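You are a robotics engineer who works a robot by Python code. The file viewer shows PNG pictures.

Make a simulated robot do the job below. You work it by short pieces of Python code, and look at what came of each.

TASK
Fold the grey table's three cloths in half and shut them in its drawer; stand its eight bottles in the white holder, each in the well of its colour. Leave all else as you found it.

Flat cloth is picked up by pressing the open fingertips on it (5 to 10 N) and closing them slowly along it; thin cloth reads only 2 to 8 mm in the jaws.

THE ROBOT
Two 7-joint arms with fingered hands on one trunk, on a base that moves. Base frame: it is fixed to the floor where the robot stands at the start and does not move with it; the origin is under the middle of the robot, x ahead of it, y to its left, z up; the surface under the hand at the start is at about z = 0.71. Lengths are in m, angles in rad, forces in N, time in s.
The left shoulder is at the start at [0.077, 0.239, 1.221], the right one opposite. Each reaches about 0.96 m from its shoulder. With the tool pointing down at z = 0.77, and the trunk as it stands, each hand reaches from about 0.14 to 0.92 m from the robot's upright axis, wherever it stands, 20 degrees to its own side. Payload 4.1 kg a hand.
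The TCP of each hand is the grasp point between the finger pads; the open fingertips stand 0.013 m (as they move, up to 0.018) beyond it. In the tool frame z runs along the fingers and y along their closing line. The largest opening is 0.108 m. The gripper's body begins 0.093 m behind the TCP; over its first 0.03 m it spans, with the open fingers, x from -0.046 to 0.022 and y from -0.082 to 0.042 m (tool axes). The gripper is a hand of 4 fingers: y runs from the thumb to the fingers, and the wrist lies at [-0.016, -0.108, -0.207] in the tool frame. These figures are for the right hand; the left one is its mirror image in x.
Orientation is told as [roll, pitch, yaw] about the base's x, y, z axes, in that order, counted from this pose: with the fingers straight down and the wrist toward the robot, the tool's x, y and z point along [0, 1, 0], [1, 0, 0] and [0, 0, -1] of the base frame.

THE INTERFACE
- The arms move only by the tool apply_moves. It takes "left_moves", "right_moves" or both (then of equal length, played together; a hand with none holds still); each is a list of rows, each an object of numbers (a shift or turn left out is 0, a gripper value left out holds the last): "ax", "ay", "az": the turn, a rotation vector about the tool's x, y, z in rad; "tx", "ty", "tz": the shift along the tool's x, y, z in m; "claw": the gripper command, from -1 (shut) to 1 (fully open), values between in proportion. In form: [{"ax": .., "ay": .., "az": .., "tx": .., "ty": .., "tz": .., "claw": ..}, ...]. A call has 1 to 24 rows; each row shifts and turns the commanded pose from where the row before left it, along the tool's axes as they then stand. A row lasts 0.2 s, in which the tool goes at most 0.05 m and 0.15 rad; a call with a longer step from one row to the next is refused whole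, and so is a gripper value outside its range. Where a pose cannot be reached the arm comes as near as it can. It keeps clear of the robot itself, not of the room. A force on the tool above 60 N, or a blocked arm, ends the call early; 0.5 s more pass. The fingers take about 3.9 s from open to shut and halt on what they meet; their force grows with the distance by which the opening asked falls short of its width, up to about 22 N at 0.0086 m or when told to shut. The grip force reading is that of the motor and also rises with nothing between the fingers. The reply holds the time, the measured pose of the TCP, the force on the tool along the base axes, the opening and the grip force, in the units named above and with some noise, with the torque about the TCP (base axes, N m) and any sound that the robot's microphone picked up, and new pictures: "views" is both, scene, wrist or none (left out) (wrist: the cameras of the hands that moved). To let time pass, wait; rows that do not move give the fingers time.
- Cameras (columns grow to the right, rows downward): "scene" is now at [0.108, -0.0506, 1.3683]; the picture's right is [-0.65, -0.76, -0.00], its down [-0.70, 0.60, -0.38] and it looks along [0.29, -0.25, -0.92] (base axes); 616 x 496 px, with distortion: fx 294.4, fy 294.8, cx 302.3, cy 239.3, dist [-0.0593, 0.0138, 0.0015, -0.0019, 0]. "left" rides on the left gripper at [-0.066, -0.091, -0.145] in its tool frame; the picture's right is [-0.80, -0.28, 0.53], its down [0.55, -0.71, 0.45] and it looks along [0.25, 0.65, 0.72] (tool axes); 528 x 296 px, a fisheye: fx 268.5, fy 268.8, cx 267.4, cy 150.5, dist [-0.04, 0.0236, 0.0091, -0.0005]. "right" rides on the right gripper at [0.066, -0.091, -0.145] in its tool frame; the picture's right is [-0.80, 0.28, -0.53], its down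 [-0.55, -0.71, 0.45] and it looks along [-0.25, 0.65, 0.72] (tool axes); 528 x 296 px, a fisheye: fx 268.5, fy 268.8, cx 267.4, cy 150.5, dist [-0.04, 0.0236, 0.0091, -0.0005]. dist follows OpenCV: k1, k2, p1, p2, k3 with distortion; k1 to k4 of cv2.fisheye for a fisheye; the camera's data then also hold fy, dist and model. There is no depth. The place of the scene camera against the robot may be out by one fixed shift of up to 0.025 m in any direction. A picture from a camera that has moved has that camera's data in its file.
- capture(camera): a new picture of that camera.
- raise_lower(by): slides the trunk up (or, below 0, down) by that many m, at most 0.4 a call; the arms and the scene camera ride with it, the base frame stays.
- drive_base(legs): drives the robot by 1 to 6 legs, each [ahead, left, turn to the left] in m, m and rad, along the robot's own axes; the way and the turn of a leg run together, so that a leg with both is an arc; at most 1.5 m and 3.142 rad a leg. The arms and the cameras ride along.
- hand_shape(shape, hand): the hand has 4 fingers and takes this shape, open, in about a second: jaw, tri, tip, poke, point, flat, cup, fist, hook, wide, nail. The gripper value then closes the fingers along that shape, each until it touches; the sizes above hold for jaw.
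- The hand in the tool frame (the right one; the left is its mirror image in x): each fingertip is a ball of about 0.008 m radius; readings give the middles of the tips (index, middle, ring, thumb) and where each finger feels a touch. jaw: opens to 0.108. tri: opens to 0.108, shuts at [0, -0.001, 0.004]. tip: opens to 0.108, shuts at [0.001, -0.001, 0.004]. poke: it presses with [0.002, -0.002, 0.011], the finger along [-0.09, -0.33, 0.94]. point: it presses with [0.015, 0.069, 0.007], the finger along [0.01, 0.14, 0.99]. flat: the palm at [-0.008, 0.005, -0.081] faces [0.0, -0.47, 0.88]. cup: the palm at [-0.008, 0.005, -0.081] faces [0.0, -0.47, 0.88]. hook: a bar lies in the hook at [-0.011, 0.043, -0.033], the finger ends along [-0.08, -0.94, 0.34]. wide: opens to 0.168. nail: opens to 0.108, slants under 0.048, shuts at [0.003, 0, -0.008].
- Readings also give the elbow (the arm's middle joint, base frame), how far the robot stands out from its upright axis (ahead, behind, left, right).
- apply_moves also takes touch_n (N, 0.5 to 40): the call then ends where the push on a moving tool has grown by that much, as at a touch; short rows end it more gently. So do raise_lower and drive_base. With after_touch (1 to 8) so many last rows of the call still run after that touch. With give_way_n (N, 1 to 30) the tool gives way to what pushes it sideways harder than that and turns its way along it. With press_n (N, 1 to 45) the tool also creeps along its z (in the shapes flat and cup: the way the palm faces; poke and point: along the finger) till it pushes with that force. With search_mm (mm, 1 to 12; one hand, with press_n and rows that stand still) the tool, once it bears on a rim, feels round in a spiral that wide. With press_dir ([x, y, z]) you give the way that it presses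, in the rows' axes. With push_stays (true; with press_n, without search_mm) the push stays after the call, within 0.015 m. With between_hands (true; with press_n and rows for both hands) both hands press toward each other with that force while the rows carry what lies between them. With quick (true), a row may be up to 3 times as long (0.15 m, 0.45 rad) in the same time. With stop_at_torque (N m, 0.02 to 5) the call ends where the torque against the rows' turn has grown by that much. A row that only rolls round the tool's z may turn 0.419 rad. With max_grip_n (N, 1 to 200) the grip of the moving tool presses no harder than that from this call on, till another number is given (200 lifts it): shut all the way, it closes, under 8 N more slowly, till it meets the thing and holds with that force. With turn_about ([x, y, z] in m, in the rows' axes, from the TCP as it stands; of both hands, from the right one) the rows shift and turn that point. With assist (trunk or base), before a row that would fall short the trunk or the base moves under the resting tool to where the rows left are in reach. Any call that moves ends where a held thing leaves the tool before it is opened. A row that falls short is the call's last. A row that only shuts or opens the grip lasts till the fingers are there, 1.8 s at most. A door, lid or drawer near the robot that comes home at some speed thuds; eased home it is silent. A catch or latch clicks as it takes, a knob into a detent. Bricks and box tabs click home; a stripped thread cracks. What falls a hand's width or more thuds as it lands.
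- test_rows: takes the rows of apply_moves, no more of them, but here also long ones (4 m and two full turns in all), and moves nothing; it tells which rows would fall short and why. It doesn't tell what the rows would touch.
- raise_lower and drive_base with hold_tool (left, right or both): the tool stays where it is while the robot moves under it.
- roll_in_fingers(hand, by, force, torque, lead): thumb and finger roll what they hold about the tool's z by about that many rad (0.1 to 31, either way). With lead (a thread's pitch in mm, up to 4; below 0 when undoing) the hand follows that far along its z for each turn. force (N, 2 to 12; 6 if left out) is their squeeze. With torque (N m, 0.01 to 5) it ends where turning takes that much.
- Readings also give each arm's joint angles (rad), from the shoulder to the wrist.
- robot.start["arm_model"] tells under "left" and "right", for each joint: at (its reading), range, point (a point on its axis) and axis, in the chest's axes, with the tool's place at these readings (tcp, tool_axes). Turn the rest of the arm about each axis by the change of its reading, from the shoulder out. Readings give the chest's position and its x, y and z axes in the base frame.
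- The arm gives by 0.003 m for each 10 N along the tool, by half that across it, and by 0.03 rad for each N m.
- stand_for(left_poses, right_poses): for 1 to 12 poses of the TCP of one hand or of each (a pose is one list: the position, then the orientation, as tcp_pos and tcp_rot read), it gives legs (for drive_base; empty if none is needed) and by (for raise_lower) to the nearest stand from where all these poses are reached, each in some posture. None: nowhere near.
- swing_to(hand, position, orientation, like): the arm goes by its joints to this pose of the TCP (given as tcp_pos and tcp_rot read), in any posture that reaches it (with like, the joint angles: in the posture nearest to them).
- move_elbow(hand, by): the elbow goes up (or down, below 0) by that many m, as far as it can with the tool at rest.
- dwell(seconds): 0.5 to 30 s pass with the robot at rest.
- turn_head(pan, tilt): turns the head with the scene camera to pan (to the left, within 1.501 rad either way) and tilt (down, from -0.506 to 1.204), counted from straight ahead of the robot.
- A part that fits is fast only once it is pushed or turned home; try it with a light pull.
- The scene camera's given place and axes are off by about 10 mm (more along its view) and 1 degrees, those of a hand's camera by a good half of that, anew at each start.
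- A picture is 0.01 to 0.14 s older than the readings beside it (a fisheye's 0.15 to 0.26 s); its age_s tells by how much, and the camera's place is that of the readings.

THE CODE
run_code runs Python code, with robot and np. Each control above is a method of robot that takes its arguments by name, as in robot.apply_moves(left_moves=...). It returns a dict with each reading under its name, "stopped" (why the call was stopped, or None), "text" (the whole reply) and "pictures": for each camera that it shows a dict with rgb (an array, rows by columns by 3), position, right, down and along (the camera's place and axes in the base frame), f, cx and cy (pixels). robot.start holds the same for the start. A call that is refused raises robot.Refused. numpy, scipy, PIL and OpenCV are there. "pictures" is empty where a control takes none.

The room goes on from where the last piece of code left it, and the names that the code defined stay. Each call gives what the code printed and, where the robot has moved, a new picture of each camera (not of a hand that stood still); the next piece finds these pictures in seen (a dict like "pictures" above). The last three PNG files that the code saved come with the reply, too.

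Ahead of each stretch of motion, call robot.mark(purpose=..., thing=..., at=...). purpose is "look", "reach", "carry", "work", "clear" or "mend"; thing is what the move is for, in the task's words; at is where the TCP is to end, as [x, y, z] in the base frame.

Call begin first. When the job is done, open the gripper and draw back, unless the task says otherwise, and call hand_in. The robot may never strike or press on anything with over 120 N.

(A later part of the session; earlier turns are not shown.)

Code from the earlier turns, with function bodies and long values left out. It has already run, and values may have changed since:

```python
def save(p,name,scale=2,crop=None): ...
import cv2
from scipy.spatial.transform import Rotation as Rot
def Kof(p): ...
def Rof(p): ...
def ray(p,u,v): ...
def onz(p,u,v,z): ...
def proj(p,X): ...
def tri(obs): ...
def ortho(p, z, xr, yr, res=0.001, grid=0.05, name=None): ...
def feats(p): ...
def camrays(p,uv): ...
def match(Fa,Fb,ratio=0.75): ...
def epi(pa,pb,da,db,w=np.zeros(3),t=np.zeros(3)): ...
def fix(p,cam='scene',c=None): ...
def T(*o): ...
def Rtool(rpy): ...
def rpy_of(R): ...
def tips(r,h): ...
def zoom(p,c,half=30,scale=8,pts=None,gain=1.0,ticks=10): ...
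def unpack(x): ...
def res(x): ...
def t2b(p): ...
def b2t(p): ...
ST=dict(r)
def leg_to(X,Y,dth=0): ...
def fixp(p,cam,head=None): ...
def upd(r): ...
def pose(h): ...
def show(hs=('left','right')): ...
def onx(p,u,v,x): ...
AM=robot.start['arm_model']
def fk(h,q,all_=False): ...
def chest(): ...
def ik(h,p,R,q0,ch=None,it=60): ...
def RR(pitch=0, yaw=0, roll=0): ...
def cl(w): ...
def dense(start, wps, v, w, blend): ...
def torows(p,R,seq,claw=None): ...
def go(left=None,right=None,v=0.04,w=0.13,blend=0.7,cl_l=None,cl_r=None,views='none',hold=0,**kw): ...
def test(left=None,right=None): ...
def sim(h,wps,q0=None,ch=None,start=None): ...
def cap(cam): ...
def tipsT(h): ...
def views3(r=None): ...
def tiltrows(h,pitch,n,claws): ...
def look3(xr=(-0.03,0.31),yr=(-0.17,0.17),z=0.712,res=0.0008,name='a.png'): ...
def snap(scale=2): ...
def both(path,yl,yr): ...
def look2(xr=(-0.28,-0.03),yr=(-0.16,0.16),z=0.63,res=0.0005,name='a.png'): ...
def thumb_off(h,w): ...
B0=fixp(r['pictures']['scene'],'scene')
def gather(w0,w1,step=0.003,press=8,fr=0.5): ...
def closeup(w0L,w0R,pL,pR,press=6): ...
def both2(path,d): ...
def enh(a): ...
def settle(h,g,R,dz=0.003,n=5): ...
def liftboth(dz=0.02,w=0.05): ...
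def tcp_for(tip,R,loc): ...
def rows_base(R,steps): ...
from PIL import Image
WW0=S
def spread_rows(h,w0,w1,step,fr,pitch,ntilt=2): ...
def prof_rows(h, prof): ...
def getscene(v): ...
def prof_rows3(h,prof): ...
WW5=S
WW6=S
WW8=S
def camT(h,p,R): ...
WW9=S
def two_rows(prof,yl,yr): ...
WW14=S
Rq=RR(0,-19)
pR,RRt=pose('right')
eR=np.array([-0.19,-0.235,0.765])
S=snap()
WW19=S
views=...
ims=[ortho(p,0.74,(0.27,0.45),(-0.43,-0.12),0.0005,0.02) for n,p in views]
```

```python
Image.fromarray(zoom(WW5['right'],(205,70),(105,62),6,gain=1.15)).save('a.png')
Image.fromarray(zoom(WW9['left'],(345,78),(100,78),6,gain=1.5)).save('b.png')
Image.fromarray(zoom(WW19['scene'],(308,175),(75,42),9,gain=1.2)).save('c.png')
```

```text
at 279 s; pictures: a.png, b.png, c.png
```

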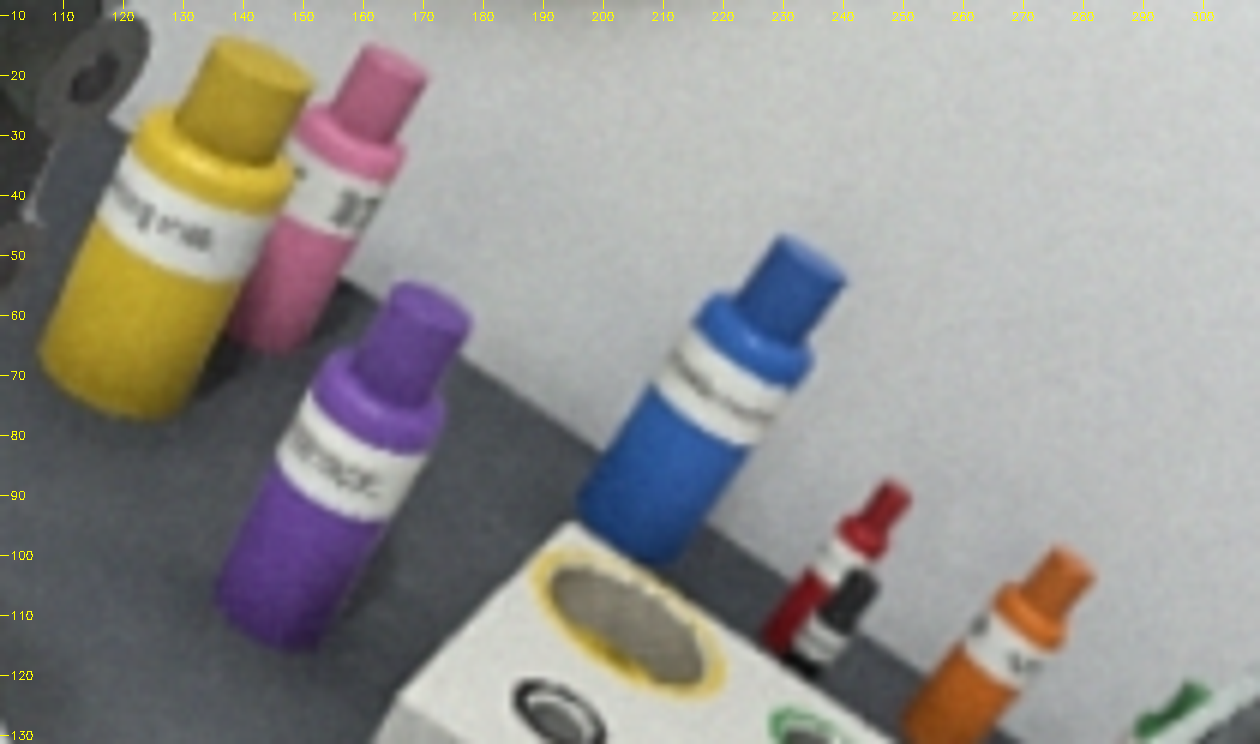

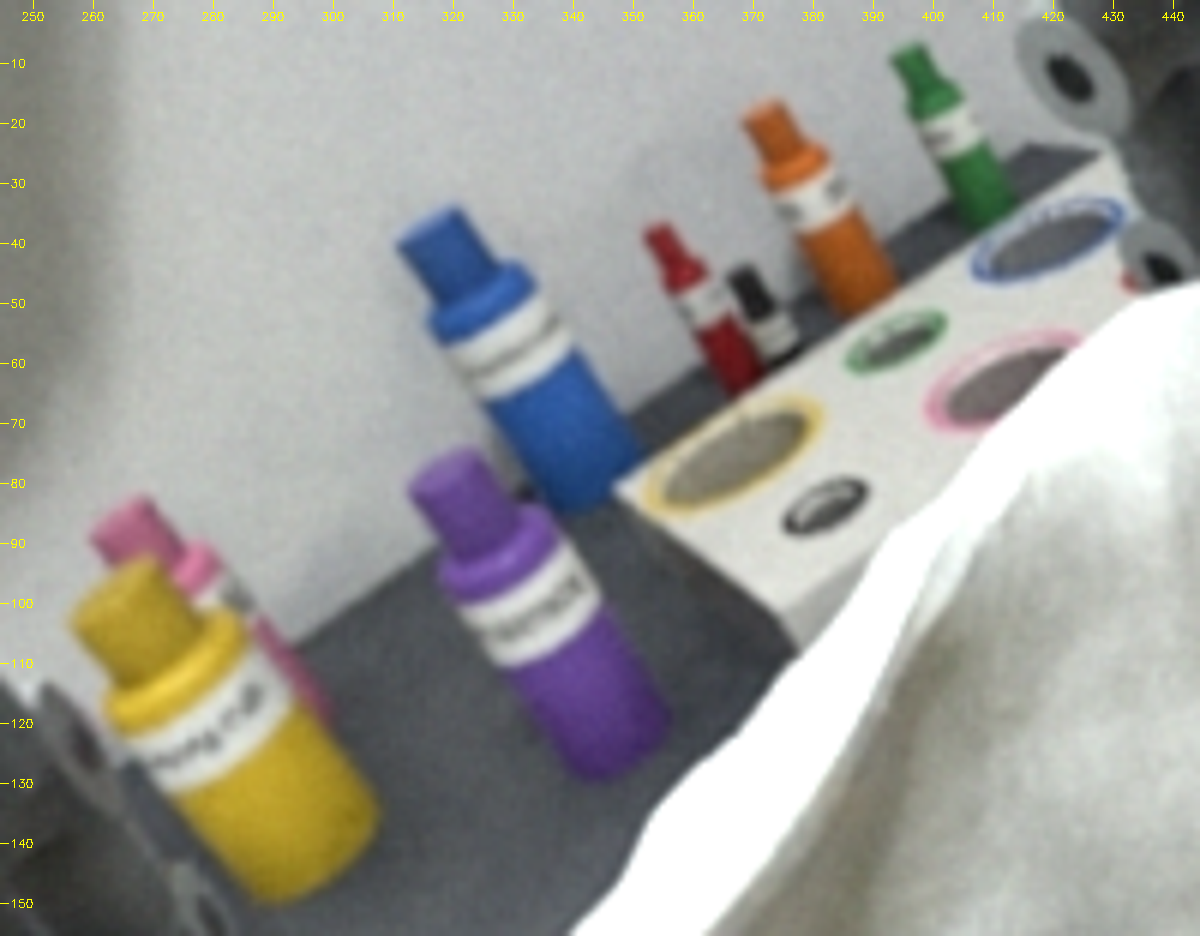

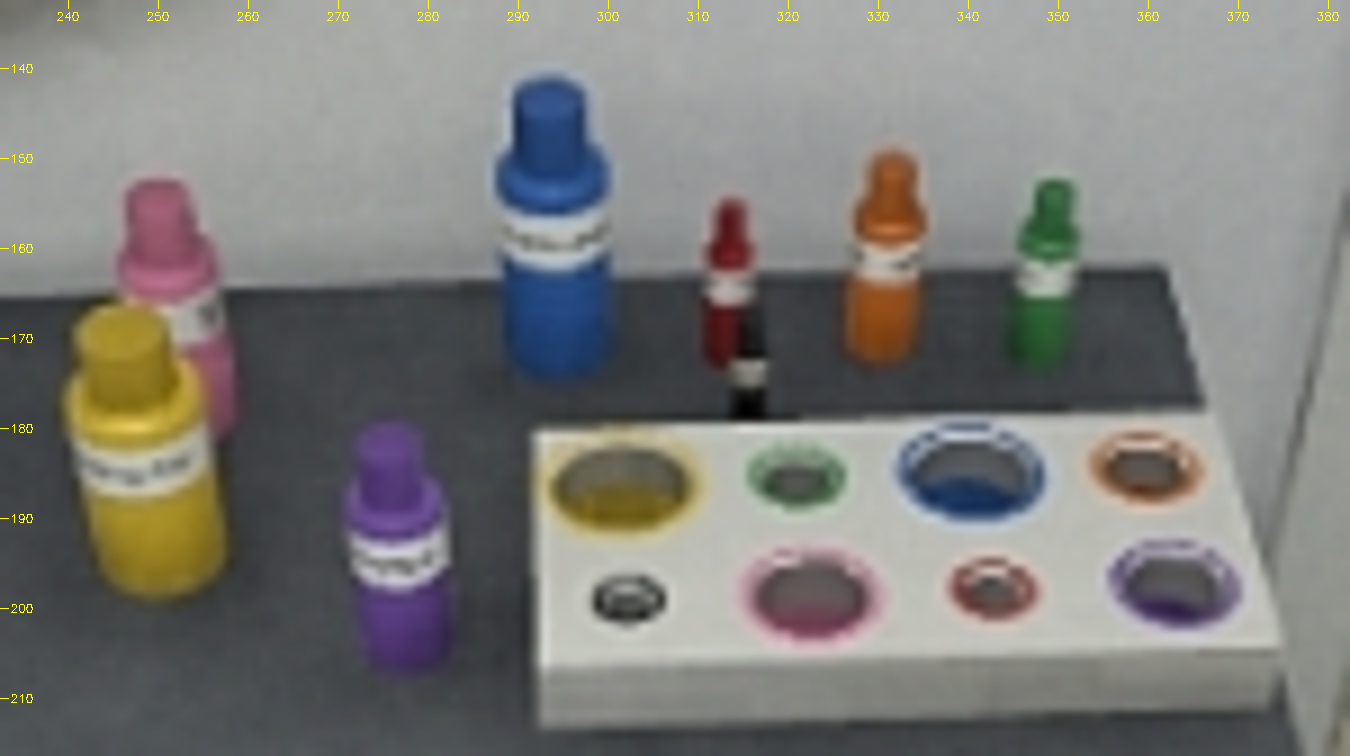

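```python
from scipy.optimize import least_squares
from scipy.ndimage import map_coordinates, gaussian_filter1d
WN=['yellow','green','blue','orange','black','pink','red','purple']
WIJ={n:(i//4,i%4) for i,n in enumerate(WN)}
HOLD=dict(c=np.array([0.3615,-0.2705]),a=0.0,px=0.0655,py=0.0655,z=0.74,R=dict(zip(WN,[0.031,0.0185,0.028,0.021,0.013,0.0255,0.0157,0.0232])))
def wellc(n,H=None):
    H=H or HOLD; i,j=WIJ[n]; u=(0.5-i)*H['px']; v=(1.5-j)*H['py']; c,s=np.cos(H['a']),np.sin(H['a'])
    return np.array([H['c'][0]+c*u-s*v,H['c'][1]+s*u+c*v,H['z']])
def adj(p,d):
    q=dict(p); Rm=Rof(p); R2=Rm@Rot.from_rotvec(d[:3]).as_matrix()
    q['right'],q['down'],q['along']=R2[:,0],R2[:,1],R2[:,2]; q['position']=np.array(p['position'])+Rm@np.array(d[3:6]); return q
def rays(p,uv):
    pts=np.asarray(uv,float).reshape(-1,1,2)
    if p.get('model')=='fisheye': n=cv2.fisheye.undistortPoints(pts,Kof(p),np.array(p['dist'],float))
    else: n=cv2.undistortPointsIter(pts,Kof(p),np.array(p['dist'],float),None,None,(cv2.TERM_CRITERIA_COUNT|cv2.TERM_CRITERIA_EPS,50,1e-9))
    n=n.reshape(-1,2); return np.c_[n,np.ones(len(n))]
def samp(img,uv): return np.stack([map_coordinates(img[...,k],[uv[:,1],uv[:,0]],order=1,mode='nearest') for k in range(3)],-1)
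def ringedges(p,names=WN,H=None,rng=0.004,na=48):
    H=H or HOLD; img=np.asarray(p['rgb']).astype(float); hh,ww=img.shape[:2]; out={}
    for n in names:
        c=wellc(n,H); R0=H['R'][n]; pts=[]
        if (c-np.array(p['position']))@np.array(p['along'])<0.05: continue
        for a in np.linspace(0,2*np.pi,na,endpoint=False):
            rr=np.linspace(R0-rng-0.001,R0+rng+0.001,51); P=c+np.outer(rr,[np.cos(a),np.sin(a),0]); uv=proj(p,P)
            if uv[:,0].min()<2 or uv[:,0].max()>ww-3 or uv[:,1].min()<2 or uv[:,1].max()>hh-3: continue
            L=np.linalg.norm(uv[-1]-uv[0])
            if L<3.0: continue
            col=samp(img,uv); m=gaussian_filter1d(col.min(1),max(0.5,0.35*50/L)); g=np.gradient(m)
            k=5+np.argmax(g[5:-5])
            if k in(5,45): continue
            k0=max(0,k-int(1.6*50/L)-1); k1=min(50,k+int(1.6*50/L)+1)
            lo=m[k0:k+1].min(); hi=m[k:k1+1].max(); o=col[k1]
            if hi-lo<0.12*hi or (o.max()-o.min())>0.13*o.max(): continue
            ci=col[k0+np.argmin(m[k0:k+1])]
            if n!='black' and (ci.max()-ci.min())<0.14*ci.max(): continue
            den=g[k-1]-2*g[k]+g[k+1]; f=k+(0.5*(g[k-1]-g[k+1])/den if den<0 else 0)
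            pts.append(np.r_[np.interp(f,np.arange(51),uv[:,0]),np.interp(f,np.arange(51),uv[:,1]),hi])
        if len(pts)>=8: out[n]=np.array(pts)
    if out:
        top=np.percentile(np.concatenate([v[:,2] for v in out.values()]),70)
        out={n:v[v[:,2]>0.8*top][:,:2] for n,v in out.items()}; out={n:v for n,v in out.items() if len(v)>=8}
    return out
PIC=[]
for nm in ['WW0','WW1','WW2','WW3','WW4','WW5','WW6','WW7','WW8','WW9']:
    for k in('left','right'):
        if k=='left' and nm in('WW7','WW8'): continue
        PIC.append((nm,k,globals()[nm][k]))
PIC+= [('WW19','scene',WW19['scene']),('WW14','scene',WW14['scene'])]
OBS=[]
for nm,k,p in PIC:
    e=ringedges(p); print(nm,k,{n:len(v) for n,v in e.items()}); OBS.append((k,p,e))
```

```text
WW0 left {'yellow': 22, 'green': 44, 'blue': 28, 'black': 40, 'pink': 32, 'red': 48, 'purple': 16}
WW0 right {'green': 46, 'blue': 46, 'orange': 45, 'black': 36, 'pink': 34, 'red': 48, 'purple': 32}
WW1 left {'yellow': 14, 'green': 24, 'black': 48, 'pink': 27}
WW1 right {'blue': 40, 'orange': 32, 'pink': 15, 'red': 47, 'purple': 32}
WW2 left {'yellow': 14, 'green': 19, 'black': 48, 'pink': 29}
WW2 right {'blue': 29, 'orange': 29, 'pink': 11, 'red': 45, 'purple': 41}
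WW3 left {'yellow': 18, 'green': 22, 'black': 48, 'pink': 30}
WW3 right {'blue': 33, 'orange': 29, 'pink': 10, 'red': 45, 'purple': 37}
WW4 left {'yellow': 17, 'green': 22, 'black': 48, 'pink': 30}
WW4 right {'blue': 28, 'orange': 32, 'red': 45, 'purple': 40}
WW5 left {'yellow': 20, 'green': 33, 'blue': 33, 'orange': 15, 'black': 48, 'pink': 33, 'red': 45}
WW5 right {'yellow': 17, 'green': 36, 'blue': 17, 'black': 48, 'pink': 33}
WW6 left {'yellow': 12, 'green': 28, 'blue': 27, 'orange': 21, 'black': 45, 'pink': 35, 'red': 34, 'purple': 24}
WW6 right {'yellow': 25, 'green': 32, 'blue': 33, 'orange': 25, 'black': 48, 'pink': 34, 'red': 42, 'purple': 13}
WW7 right {'blue': 29, 'orange': 25, 'pink': 26, 'red': 36, 'purple': 25}
WW8 right {'blue': 28, 'orange': 23, 'pink': 23, 'red': 37, 'purple': 26}
WW9 left {'yellow': 19, 'green': 25, 'blue': 19, 'black': 40, 'pink': 15}
WW9 right {'yellow': 16, 'green': 25, 'black': 45, 'pink': 14}
WW19 scene {'red': 8, 'purple': 9}
WW14 scene {'purple': 9}
at 279 s; pictures: none, as the robot has not moved
```

```python
def ring_res(p,n,uv,nr,H):
    c=wellc(n,H); d=nr@Rof(p).T; o=np.array(p['position']); t=(c[2]-o[2])/d[:,2]; P=o+d*t[:,None]
    v=P[:,:2]-c[:2]; r=np.linalg.norm(v,axis=1); u=v/r[:,None]
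    # metres -> pixels along the normal
    tang=np.c_[-u[:,1],u[:,0],np.zeros(len(u))]; nrm=np.cross(d,tang); nrm/=np.linalg.norm(nrm,axis=1)[:,None]
    s=np.abs((nrm[:,:2]*u).sum(1))*p['f']/np.linalg.norm(P-o,axis=1)
    return (r-H['R'][n])*s
def unpackH(x): return dict(c=x[0:2],a=x[2],px=x[3],py=x[4],z=x[5],R=dict(zip(WN,x[6:14])))
def packH(H): return np.r_[H['c'],H['a'],H['px'],H['py'],H['z'],[H['R'][n] for n in WN]]
OB=[(k,p,{n:(v,rays(p,v)) for n,v in e.items()}) for k,p,e in OBS if k!='scene']
def resB(x,OB,pr=True):
    H=unpackH(x); D={'left':x[14:20],'right':x[20:26]}; out=[]
    for k,p,e in OB:
        q=adj(p,D[k])
        for n,(uv,nr) in e.items(): out.append(ring_res(q,n,uv,nr,H)-x[26])
    r=np.concatenate(out)
    if not pr: return r
    return np.r_[r*0.25,x[14:17]/0.005,x[17:20]/0.002,x[20:23]/0.005,x[23:26]/0.002,x[26]/0.3]
x0=np.r_[packH(HOLD),np.zeros(13)]
print('before',np.std(resB(x0,OB,False)))
sol=least_squares(resB,x0,args=(OB,),loss='soft_l1',f_scale=0.15*1,x_scale=0.001)
x=sol.x; r=resB(x,OB,False); print('after',np.std(r),np.median(np.abs(r)),len(r))
print(np.round(x[:14],4)); print(np.round(x[14:20],4),np.round(x[20:26],4),x[26])
for k,p,e in OB:
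    q=adj(p,x[14:20] if k=='left' else x[20:26]); H=unpackH(x)
    def f(d): 
        H2=dict(H); H2['c']=H['c']+d
        return np.concatenate([ring_res(q,n,uv,nr,H2)-x[26] for n,(uv,nr) in e.items()])
    s=least_squares(f,[0,0],loss='soft_l1',f_scale=0.4,x_scale=0.001); print(k,np.round(s.x*1000,1),end='; ')
```

```text
before 238.46153558542784
after 8.27407561800662 3.5634933186837046 2947
[ 0.123  -0.262   0.3384  0.0353  0.0498  0.3938  0.5964  0.5998  0.6012  0.5633  0.5987  0.5982  0.5786  0.5826]
[-0.224  -0.4036  0.0945 -0.001  -0.      0.0531] [-0.5804  0.586  -0.7817  0.0088  0.0006 -0.3876] 42.72282084998538
left [-53.9  30.7]; right [-15.5  17. ]; left [-48.2  12. ]; right [ 26.1 -37.5]; left [-27.6 -13.6]; right [ 38.3 -56.1]; left [ -3.1 -17. ]; right [ 62.8 -14.5]; left [ -3.3 -23. ]; right [ 41.  -68.6]; left [-19.3  34.6]; right [177.2 -28.2]; left [15.5 71.4]; right [-0.3 -2.4]; right [-51.8  64.7]; right [ 31.9 102.4]; left [-20.1  67.5]; right [-638.6 -146.5];
at 279 s; pictures: none, as the robot has not moved
```

```python
def rays(p,uv):
    pts=np.ascontiguousarray(np.asarray(uv,float)).reshape(-1,1,2).copy()
    if p.get('model')=='fisheye': n=cv2.fisheye.undistortPoints(pts,Kof(p),np.array(p['dist'],float))
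    else: n=cv2.undistortPointsIter(pts,Kof(p),np.array(p['dist'],float),None,None,(cv2.TERM_CRITERIA_COUNT|cv2.TERM_CRITERIA_EPS,50,1e-9))
    n=n.reshape(-1,2); return np.c_[n,np.ones(len(n))]
OB=[(k,p,{n:(v,rays(p,v)) for n,v in e.items()}) for k,p,e in OBS if k!='scene']
print('before',np.std(resB(x0,OB,False)))
if np.std(resB(x0,OB,False))<5:
    sol=least_squares(resB,x0,args=(OB,),loss='soft_l1',f_scale=0.15*1,x_scale=0.001)
    x=sol.x; r=resB(x,OB,False); print('after',np.std(r),np.median(np.abs(r)),len(r))
    print(np.round(x[:14],4)); print(np.round(x[14:20],4),np.round(x[20:26],4),x[26])
    for k,p,e in OB:
        q=adj(p,x[14:20] if k=='left' else x[20:26]); H=unpackH(x)
        def f(d): 
            H2=dict(H); H2['c']=H['c']+d
            return np.concatenate([ring_res(q,n,uv,nr,H2)-x[26] for n,(uv,nr) in e.items()])
        s=least_squares(f,[0,0],loss='soft_l1',f_scale=0.4,x_scale=0.001); print(k,np.round(s.x*1000,1),end='; ')
```

```text
before 0.6456241946540828
after 0.36036322405587506 0.23759240218004943 2947
[ 0.3625 -0.2727  0.0059  0.0656  0.0657  0.7422  0.031   0.0177  0.0278  0.0203  0.0127  0.0252  0.0154  0.0228]
[ 0.007   0.0018 -0.0002  0.0001  0.0004 -0.0025] [-0.0054  0.0012 -0.007   0.003  -0.0026 -0.0017] 0.16949391430942304
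left [0.1 0.9]; right [-0.4  0.7]; left [0.6 0. ]; right [-1.  -0.2]; left [-0.3 -0.2]; right [ 0.7 -0.2]; left [-0.8 -0.7]; right [ 0.5 -0.3]; left [ 0.2 -0.7]; right [ 0.1 -0.6]; left [-0.4 -0.7]; right [0.9 0. ]; left [-0.2  0.7]; right [0.1 0.2]; right [-0.4 -0.2]; right [ 0.3 -0.2]; left [0.9 0.4]; right [ 0.2 -0.2];
at 279 s; pictures: none, as the robot has not moved
```

```python
HOLD=unpackH(x.copy()); DC={'left':x[14:20].copy(),'right':x[20:26].copy(),'scene':np.zeros(6)}
# bottle: X,Y,R,rc,H,hs (top of shoulder)
BOT=dict(yellow=[0.397,0.0,0.024,0.014,0.11,0.085],pink=[0.48,0.0,0.019,0.011,0.10,0.08],purple=[0.345,-0.095,0.0165,0.010,0.097,0.077],
 blue=[0.515,-0.15,0.021,0.013,0.114,0.09],red=[0.51,-0.22,0.009,0.005,0.068,0.054],black=[0.47,-0.225,0.0065,0.0045,0.055,0.043],orange=[0.515,-0.283,0.014,0.008,0.083,0.066],green=[0.51,-0.347,0.011,0.007,0.073,0.058])
# seed from hand-picked cap tops
picks=dict(yellow=[(WW5['right'],143.5,18.5),(WW9['left'],264.5,99),(WW19['scene'],246,169)],
 pink=[(WW5['right'],165.5,18),(WW9['left'],265,86.5),(WW19['scene'],250,155)],
 purple=[(WW5['right'],171.5,59),(WW9['left'],318,78.5),(WW19['scene'],275.7,182)],
 blue=[(WW5['right'],235,51),(WW9['left'],316,37.5),(WW19['scene'],293.5,143.2)],
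 red=[(WW5['right'],248.5,89.5),(WW9['left'],354,38),(WW19['scene'],313.6,155.6)],
 black=[(WW5['right'],243.2,103.8),(WW9['left'],368,45),(WW19['scene'],316,168)],
 orange=[(WW5['right'],278.3,101.5),(WW9['left'],372,18.5),(WW19['scene'],331.7,150.8)],
 green=[(WW5['right'],298.5,122.5),(WW9['left'],396,8.5),(WW19['scene'],349.6,153.5)])
for n,o in picks.items():
    X,e=tri([(adj(p,DC[p['cam']]),u,v) for p,u,v in o]); print(n,np.round(X,4),e)
    BOT[n][0:2]=X[:2]; BOT[n][4]=X[2]-0.71; BOT[n][5]=0.79*BOT[n][4]
```

```text
yellow [0.3975 0.0012 0.8141] [array([0.3, 0.8]), array([-0.4, -0.8]), array([-0.4,  0.2])]
pink [ 0.4748 -0.0043  0.815 ] [array([-0.1,  0.7]), array([ 0.1, -0.9]), array([-0.6,  0. ])]
purple [ 0.3417 -0.0935  0.8044] [array([-0. ,  0.4]), array([ 0.9, -0.6]), array([-0.7, -0.1])]
blue [ 0.5191 -0.1512  0.8279] [array([0.2, 0.3]), array([ 0.4, -0.3]), array([-0.5, -0.1])]
red [ 0.5098 -0.2201  0.7823] [array([0.6, 0.2]), array([0.3, 0.1]), array([-0.5, -0.1])]
black [ 0.4573 -0.2249  0.7684] [array([0.3, 0.8]), array([ 0.5, -0.3]), array([-0.7, -0.3])]
orange [ 0.5164 -0.2839  0.7961] [array([0.3, 0.5]), array([ 0.2, -0.1]), array([-0.4, -0.2])]
green [ 0.509  -0.346   0.7882] [array([1.1, 1.1]), array([-0.3,  0.2]), array([-0.7, -0.1])]
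at 279 s; pictures: none, as the robot has not moved
```

```python
HUE=dict(yellow=(200,170,40),pink=(200,105,145),purple=(105,60,150),blue=(35,85,160),red=(150,30,40),orange=(205,105,35),green=(45,120,55))
def frame_of(ax):
    ax=np.asarray(ax,float); ax=ax/np.linalg.norm(ax); e1=np.array([1.,0,0])-ax*ax[0]; e1/=np.linalg.norm(e1); return e1,np.cross(ax,e1),ax
def contour(p,base,ax,R,rc,H,hs):
    """silhouette points (3D) and outward 3D directions, with a tag"""
    e1,e2,ax=frame_of(ax); o=np.array(p['position'])-base; ox,oy,oz=o@e1,o@e2,o@ax; d=np.hypot(ox,oy); a0=np.arctan2(oy,ox); P=[];N=[];T=[]
    dirv=lambda a:np.cos(a)*e1+np.sin(a)*e2
    for rad,zs,tag in((R,np.r_[np.linspace(0.05,0.56,9)*hs,[0.9*hs]],'body'),(rc,hs+(H-hs)*np.linspace(0.3,0.9,6),'cap')):
        da=np.arccos(min(0.999,rad/d))
        for s in(-1,1):
            for z in zs: P.append(base+rad*dirv(a0+s*da)+z*ax); N.append(dirv(a0+s*da)); T.append(tag)
    for a in np.linspace(-1.0,1.0,9): P.append(base+R*dirv(a0+a)); N.append(dirv(a0+a)); T.append('foot')
    for a in np.linspace(-0.9,0.9,5): P.append(base+rc*dirv(a0+np.pi+a)+H*ax); N.append(dirv(a0+np.pi+a)); T.append('top')
    P=np.array(P); N=np.array(N); T=np.array(T); uv=proj(p,P)
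    tang=np.where((T=='body')[:,None]|(T=='cap')[:,None],ax[None,:],np.cross(ax,N)); t2=proj(p,P+tang*2e-4)-uv; t2/=np.linalg.norm(t2,axis=1)[:,None]+1e-12
    n2=np.c_[-t2[:,1],t2[:,0]]; o2=proj(p,P+N*2e-4)-uv; n2*=np.sign((n2*o2).sum(1))[:,None]
    return uv,n2,T
def likeness(col,n):
    if n=='black': return -col.mean(-1)
    h=np.array(HUE[n],float); h-=h.mean(); h/=np.linalg.norm(h); c=col-col.mean(-1,keepdims=True); a=c@h
    return a-0.8*np.linalg.norm(c-a[...,None]*h,axis=-1)
def bedges(p,n,base,ax,dims,rng=3.0):
    img=np.asarray(p['rgb']).astype(float); hh,ww=img.shape[:2]
    if (base-np.array(p['position']))@np.array(p['along'])<0.03: return None
    uv,n2,T=contour(p,base,ax,*dims); s=np.linspace(-rng-1.5,rng+1.5,37); pts=np.full(uv.shape,np.nan)
    for i in range(len(uv)):
        L=uv[i]+np.outer(s,n2[i])
        if L.min()<1 or L[:,0].max()>ww-2 or L[:,1].max()>hh-2: continue
        col=samp(img,L); m=gaussian_filter1d(likeness(col,n),1.2); g=-np.gradient(m); k=4+np.argmax(g[4:-4])
        if k in(4,32): continue
        st=int(round(1.7/(s[1]-s[0]))); lo,hi=m[min(36,k+st)],m[max(0,k-st)]
        if n=='black':
            if hi-lo<14 or -hi>62 or np.ptp(col[min(36,k+st)])>25: continue
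        elif hi<20 or lo>0.45*hi or lo<-25: continue
        den=g[k-1]-2*g[k]+g[k+1]; f=k+(0.5*(g[k-1]-g[k+1])/den if den<0 else 0)
        pts[i]=uv[i]+np.interp(f,np.arange(37),s)*n2[i]
    return pts
def hidden_by_holder(p,uv):
    d=rays(p,uv)@Rof(p).T; o=np.array(p['position']); P=o+d*((HOLD['z']-o[2])/d[:,2])[:,None]
    return (np.abs(P[:,0]-HOLD['c'][0])<0.0695)&(np.abs(P[:,1]-HOLD['c'][1])<0.135)&(d[:,2]<0)
def fitbottle(n,pics,b0=None,free=(0,1,2,3,4),it=3,z0=0.71,verbose=True,mask=True):
    b=np.array(BOT[n] if b0 is None else b0,float); free=list(free)
    for k in range(it):
        E=[]
        for p in pics:
            e=bedges(p,n,np.array([b[0],b[1],z0]),[0,0,1],b[2:6],3.0 if k==0 else 2.0)
            if e is None: continue
            ok=~np.isnan(e[:,0])
            if mask and b[0]>0.43 and ok.any(): ok[ok]&=~hidden_by_holder(p,e[ok])
            if ok.sum()>=6: E.append((p,e,ok))
        def res(v):
            c=b.copy(); c[free]=v; c[5]=c[4]*b[5]/b[4]; out=[]
            for p,e,ok in E:
                uv,n2,T=contour(p,np.array([c[0],c[1],z0]),[0,0,1],*c[2:6]); out.append(((e-uv)*n2).sum(1)[ok])
            return np.concatenate(out)
        s=least_squares(res,b[free],loss='soft_l1',f_scale=0.4,x_scale=0.001); fr=b[5]/b[4]; b[free]=s.x; b[5]=fr*b[4]
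    if verbose: print(n,np.round(b,4),'views',len(E),'pts',len(s.fun),'med %.2f'%np.median(np.abs(s.fun)))
    return b
def overlay(p,c,half,scale,names=None,wells=True,gain=1.2,extra=None):
    pts=[]
    for n in (names if names is not None else BOT):
        b=BOT[n]
        if (np.array([b[0],b[1],0.75])-p['position'])@p['along']>0.03: pts+=list(contour(p,np.array([b[0],b[1],0.71]),[0,0,1],*b[2:6])[0])
    if wells:
        for n in WN:
            a=np.linspace(0,2*np.pi,16,endpoint=False); pts+=list(proj(p,wellc(n)+HOLD['R'][n]*np.c_[np.cos(a),np.sin(a),0*a]))
    if extra is not None: pts+=list(extra)
    im=zoom(p,c,half,scale,gain=gain); hf=(half,half) if np.isscalar(half) else half; x0,y0=int(round(c[0]))-hf[0],int(round(c[1]))-hf[1]
    for u,v in pts:
        if abs(u)<3000 and abs(v)<3000: cv2.circle(im,(int(round((u-x0+0.5)*scale)),int(round((v-y0+0.5)*scale))),2,(0,255,255),-1)
    return im
A=lambda p:adj(p,DC[p['cam']])
pics=[A(globals()[nm][k]) for nm,k in(('WW0','left'),('WW0','right'),('WW2','left'),('WW5','left'),('WW5','right'),('WW6','left'),('WW6','right'),('WW9','left'),('WW9','right'),('WW11','right'),('WW14','right'),('WW19','scene'),('WW14','scene'),('WW9','scene'))]
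for n in BOT: BOT[n]=fitbottle(n,pics)
Image.fromarray(overlay(A(WW5['right']),(205,80),(105,72),6)).save('a.png')
Image.fromarray(overlay(A(WW9['left']),(345,78),(100,78),6,gain=1.5)).save('b.png')
Image.fromarray(overlay(A(WW19['scene']),(308,175),(75,42),9)).save('c.png')
```

```text
yellow [0.3989 0.0024 0.0242 0.0156 0.105  0.083 ] views 8 pts 285 med 0.44
pink [ 0.4785 -0.0036  0.0187  0.0116  0.1051  0.083 ] views 9 pts 205 med 0.43
purple [ 0.3453 -0.0929  0.0161  0.0105  0.0936  0.0739] views 10 pts 325 med 0.47
blue [ 0.5185 -0.1509  0.0202  0.0129  0.1184  0.0935] views 10 pts 344 med 0.36
red [ 0.5152 -0.2203  0.0076  0.0054  0.0707  0.0559] views 12 pts 405 med 0.45
black [ 0.4619 -0.2249  0.0063  0.0056  0.0572  0.0452] views 12 pts 224 med 0.31
orange [ 0.5208 -0.2846  0.0133  0.0082  0.0857  0.0677] views 13 pts 482 med 0.39
green [ 0.5099 -0.3476  0.0107  0.0067  0.0785  0.062 ] views 11 pts 342 med 0.43
at 279 s; pictures: a.png, b.png, c.png
```

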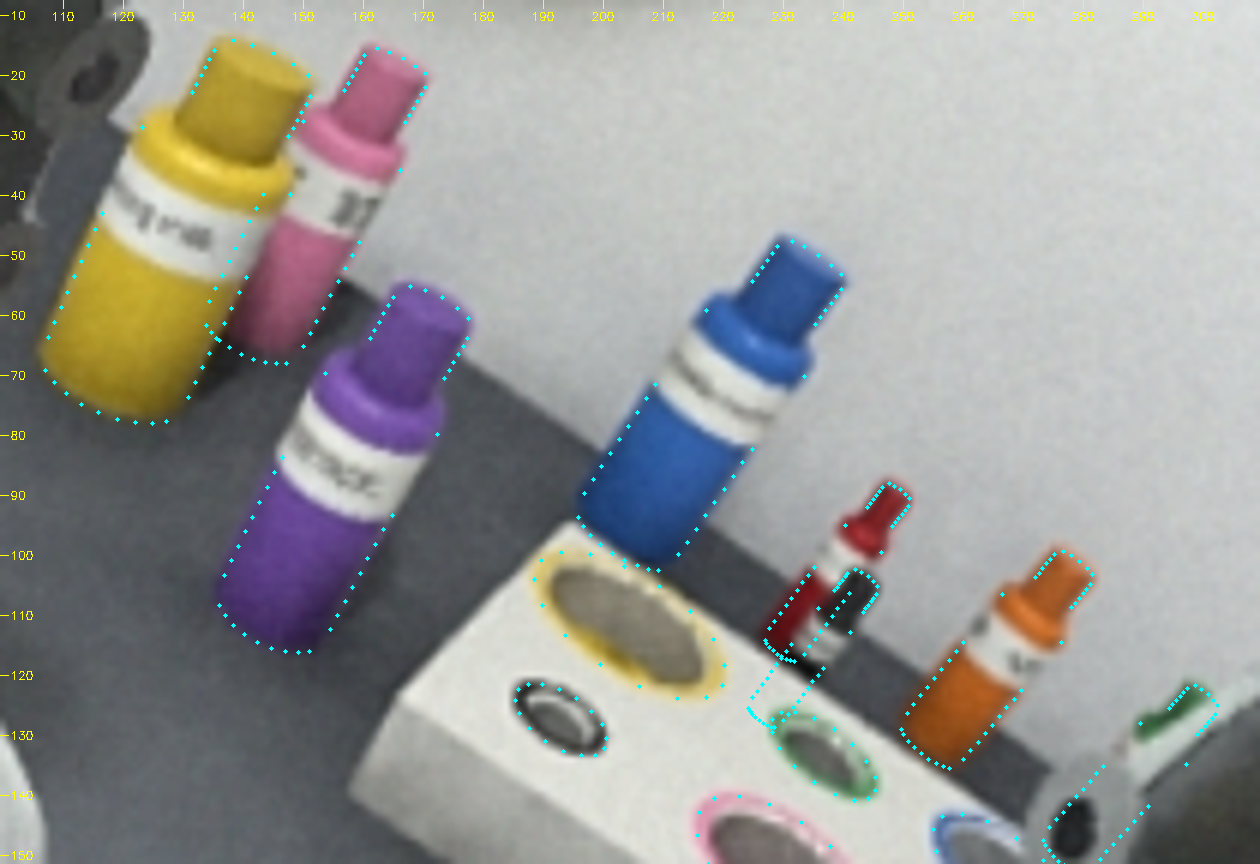

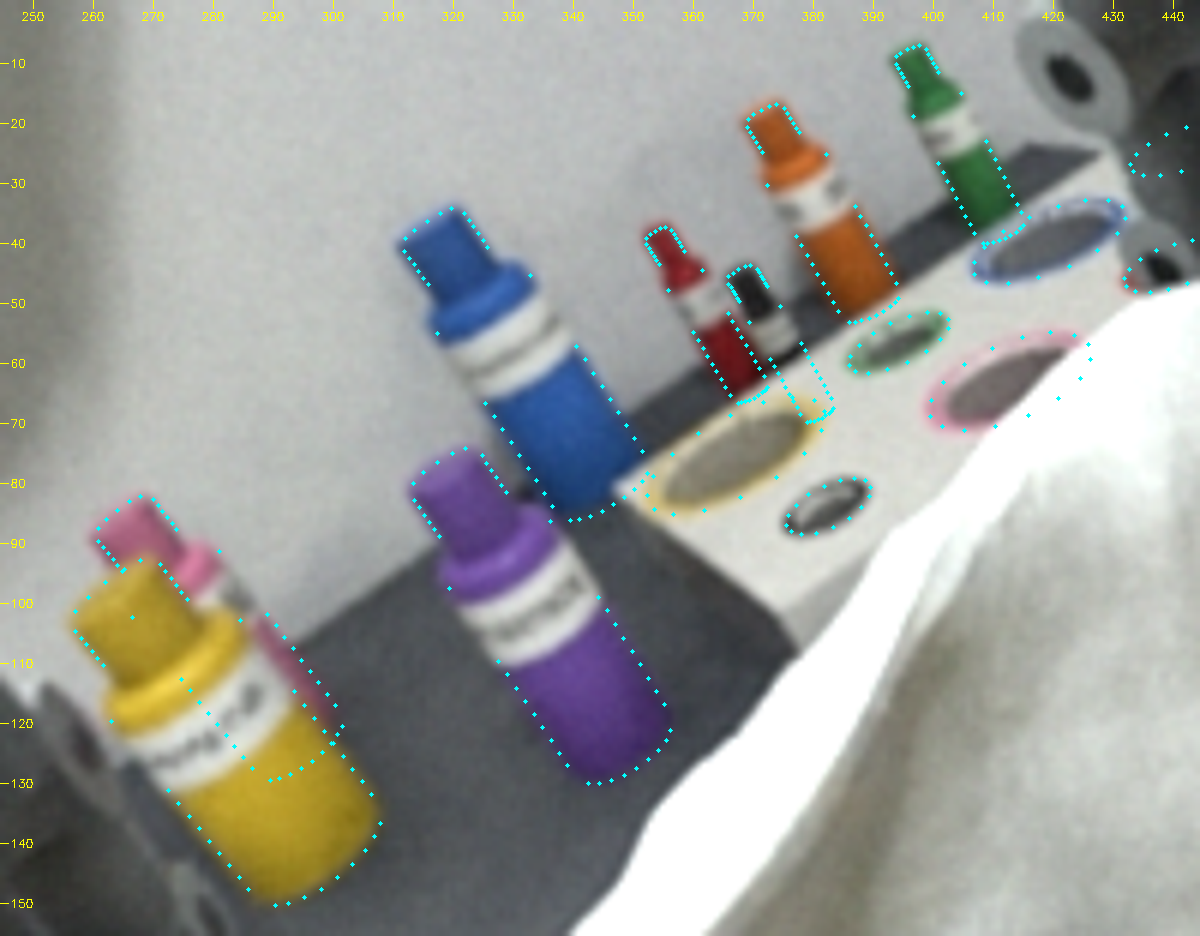

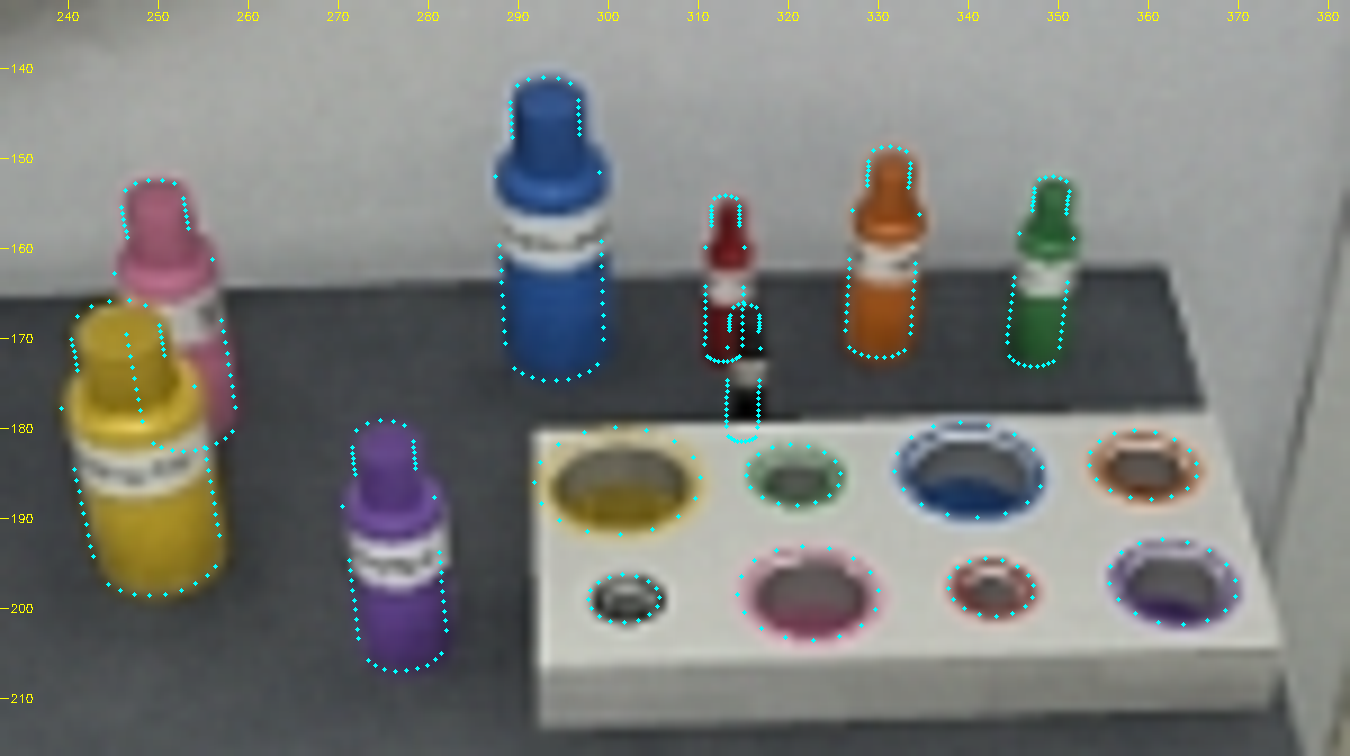

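```python
g=lambda v: v if 'rgb' in v else v['scene']
P1=WW19['scene']; P2=g(B0); P3=WW9['right']
c0=onx(P1,340,28,0.57); print(c0)
ims=[zoom(p,proj(p,c0)[0],30,8) for p in(P1,P2,P3)]
print([np.round(proj(p,c0)[0]) for p in(P1,P2,P3)])
Image.fromarray(np.hstack(ims)).save('a.png')
save(P1,'b.png',4,crop=(330,100,480,320))
save(WW8['right'],'c.png',4,crop=(280,0,528,170))
```

```text
[ 0.57   -0.2934  1.1535]
[array([340.,  28.]), array([463.,  28.]), array([396.,   2.])]
at 279 s; pictures: a.png, b.png, c.png
```

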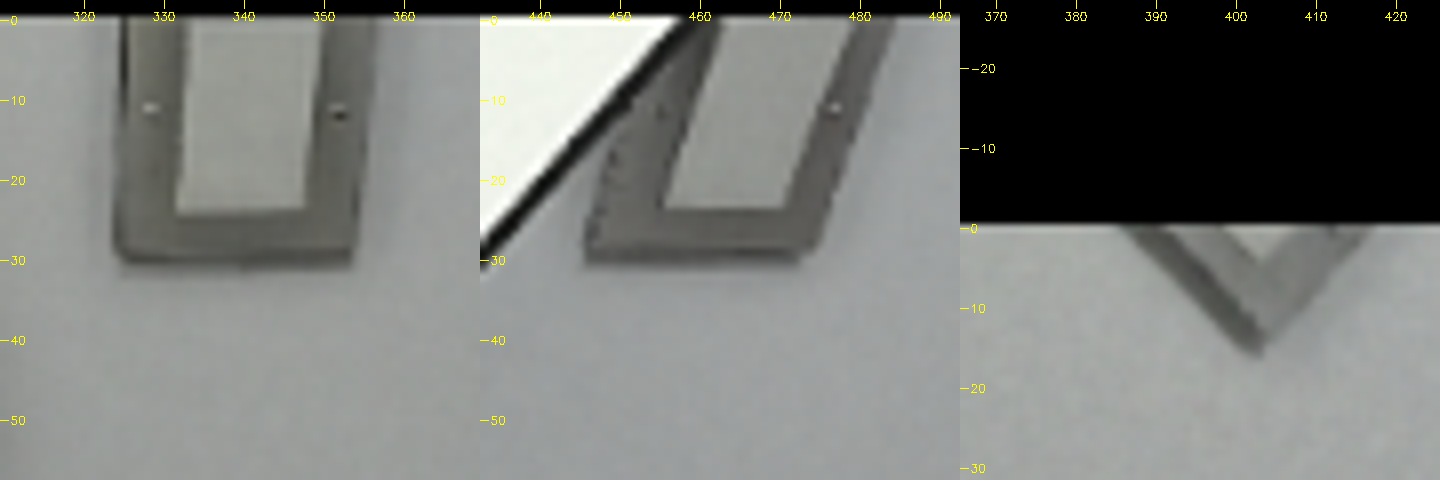

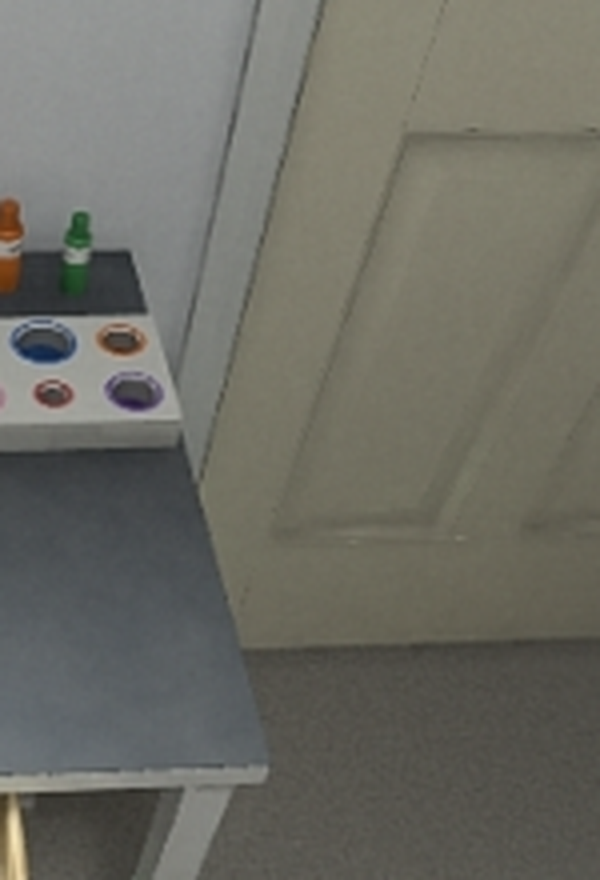

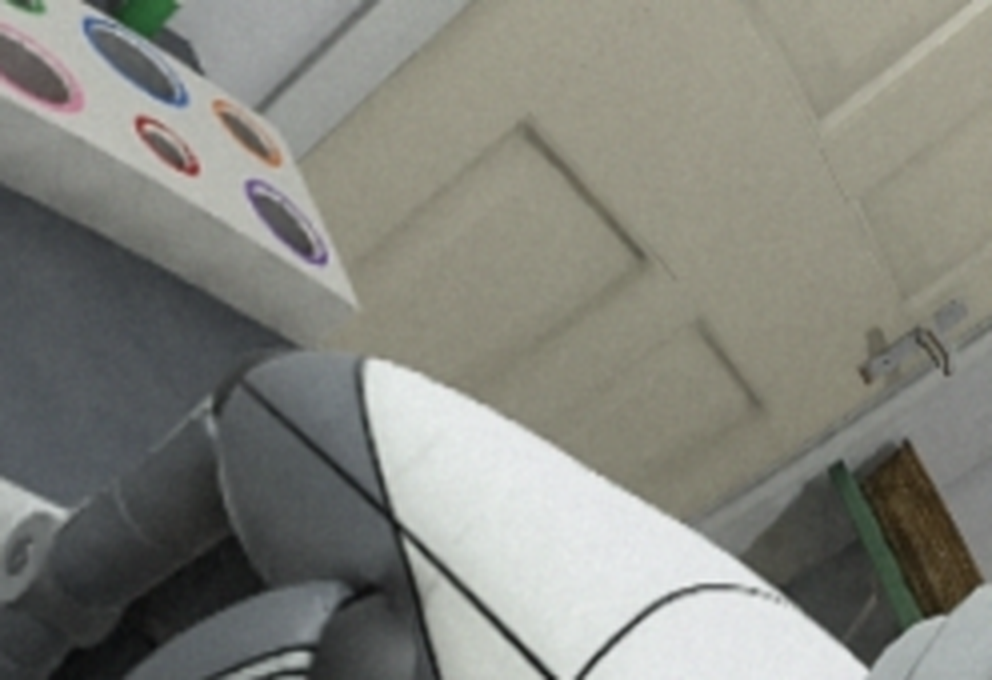

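```python
print(tri([(P1,353.5,30.6),(P2,472.5,30.6),(A(P3),402.5,16)]))
print(tri([(P1,353.5,30.6),(P2,472.5,30.6)]))
print(tri([(P1,347.5,23.5),(P2,470,23.3),(A(P3),403.3,4.3)]))
print('door foot',onz(P1,330+300/4,100+645/4,0.0),onz(P1,330+580/4,100+640/4,0.0))
print('table back',onz(P1,362,162.2,0.71),onz(P1,280,164,0.71))
for h in('left','right'): print(h,np.round(AM[h]['range'],2).tolist())
print(np.round(fk('right',ST['right_joint angles'],True)[2],3)); print(chest())
print(robot.start['text'][-1500:] if 'text' in robot.start else '')
```

```text
(array([ 0.5823, -0.3314,  1.1442]), [array([-0.8, -0.1]), array([ 0.8, -0.3]), array([-0.2,  0.5])])
(array([ 0.5948, -0.3359,  1.1406]), [array([-0. ,  0.1]), array([ 0. , -0.1])])
(array([ 0.5715, -0.3108,  1.1642]), [array([-0.9, -0.2]), array([ 0.7, -0.3]), array([0. , 0.6])])
door foot [ 0.5986 -0.7689  0.    ] [ 0.5901 -1.1871  0.    ]
table back [ 0.5655 -0.4123  0.71  ] [ 0.5672 -0.0974  0.71  ]
left [[-1.15, 2.97], [-0.4, 2.57], [-2.57, 2.57], [0.03, 2.51], [-2.86, 2.86], [-2.01, 2.01], [-3.0, 3.0]]
right [[-1.15, 2.97], [-0.4, 2.57], [-2.57, 2.57], [0.03, 2.51], [-2.86, 2.86], [-2.01, 2.01], [-3.0, 3.0]]
[[ 0.068 -0.163  0.001]
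 [ 0.07  -0.237  0.001]
 [ 0.079 -0.283 -0.104]
 [ 0.111 -0.362 -0.36 ]
 [ 0.142 -0.256 -0.36 ]
 [ 0.235 -0.069 -0.256]
 [ 0.271 -0.071 -0.298]]
(array([-0.5459, -0.1733,  1.2211]), array([[ 1.    , -0.0006,  0.0015],
       [ 0.0006,  1.    ,  0.0008],
       [-0.0015, -0.0008,  1.    ]]))
t: 0.0
left_tcp_pos: [0.4829, -0.066, 0.838]
left_tcp_rot: [0.002, 0.0, 0.0]
left_ft_force: [0.0, 0.0, 0.0]
left_moment: [0.0, 0.0, 0.0]
left_gripper_width: 0.1076
left_finger_force: 0.1
left_shape: jaw
left_fingertips: [[-0.0088, 0.0606, 0.0039], [0.0105, 0.0613, 0.0044], [0.0279, 0.0626, -0.0005], [0.0079, -0.0613, 0.0017]]
left_joint angles: [0.307, -0.089, -0.918, 1.915, -0.367, -1.785, 0.888]
left_elbow: [0.199, 0.173, 0.863]
right_tcp_pos: [0.3677, -0.4317, 0.7901]
right_tcp_rot: [0.004, 0.002, -0.004]
right_ft_force: [0.0, 0.0, 0.0]
right_moment: [0.0, 0.0, 0.0]
right_gripper_width: 0.1079
right_finger_force: 0.0
right_shape: jaw
right_fingertips: [[0.0087, 0.0604, 0.0038], [-0.0104, 0.0624, 0.0046], [-0.0282, 0.0618, -0.0006], [-0.007, -0.0612, 0.0022]]
right_joint angles: [-0.524, 0.934, -0.119, 2.349, 0.363, -0.969, 0.641]
right_elbow: [-0.069, -0.536, 1.017]
trunk travel left (down, up): [-0.727, 0.213]
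robot x, y, heading: [-0.0008, -0.0011, 0.001]
stands out: [0.56, 0.29, 0.3, 0.62]
chest position: [0.002, -0.0025, 1.2196]
chest axes: [[1.0, 0.0, -0.0017], [0.0, 1.0, 0.0021], [0.0017, -0.0021, 1.0]]
head pan, tilt: [-0.709, 1.173]
at 279 s; pictures: none, as the robot has not moved
```

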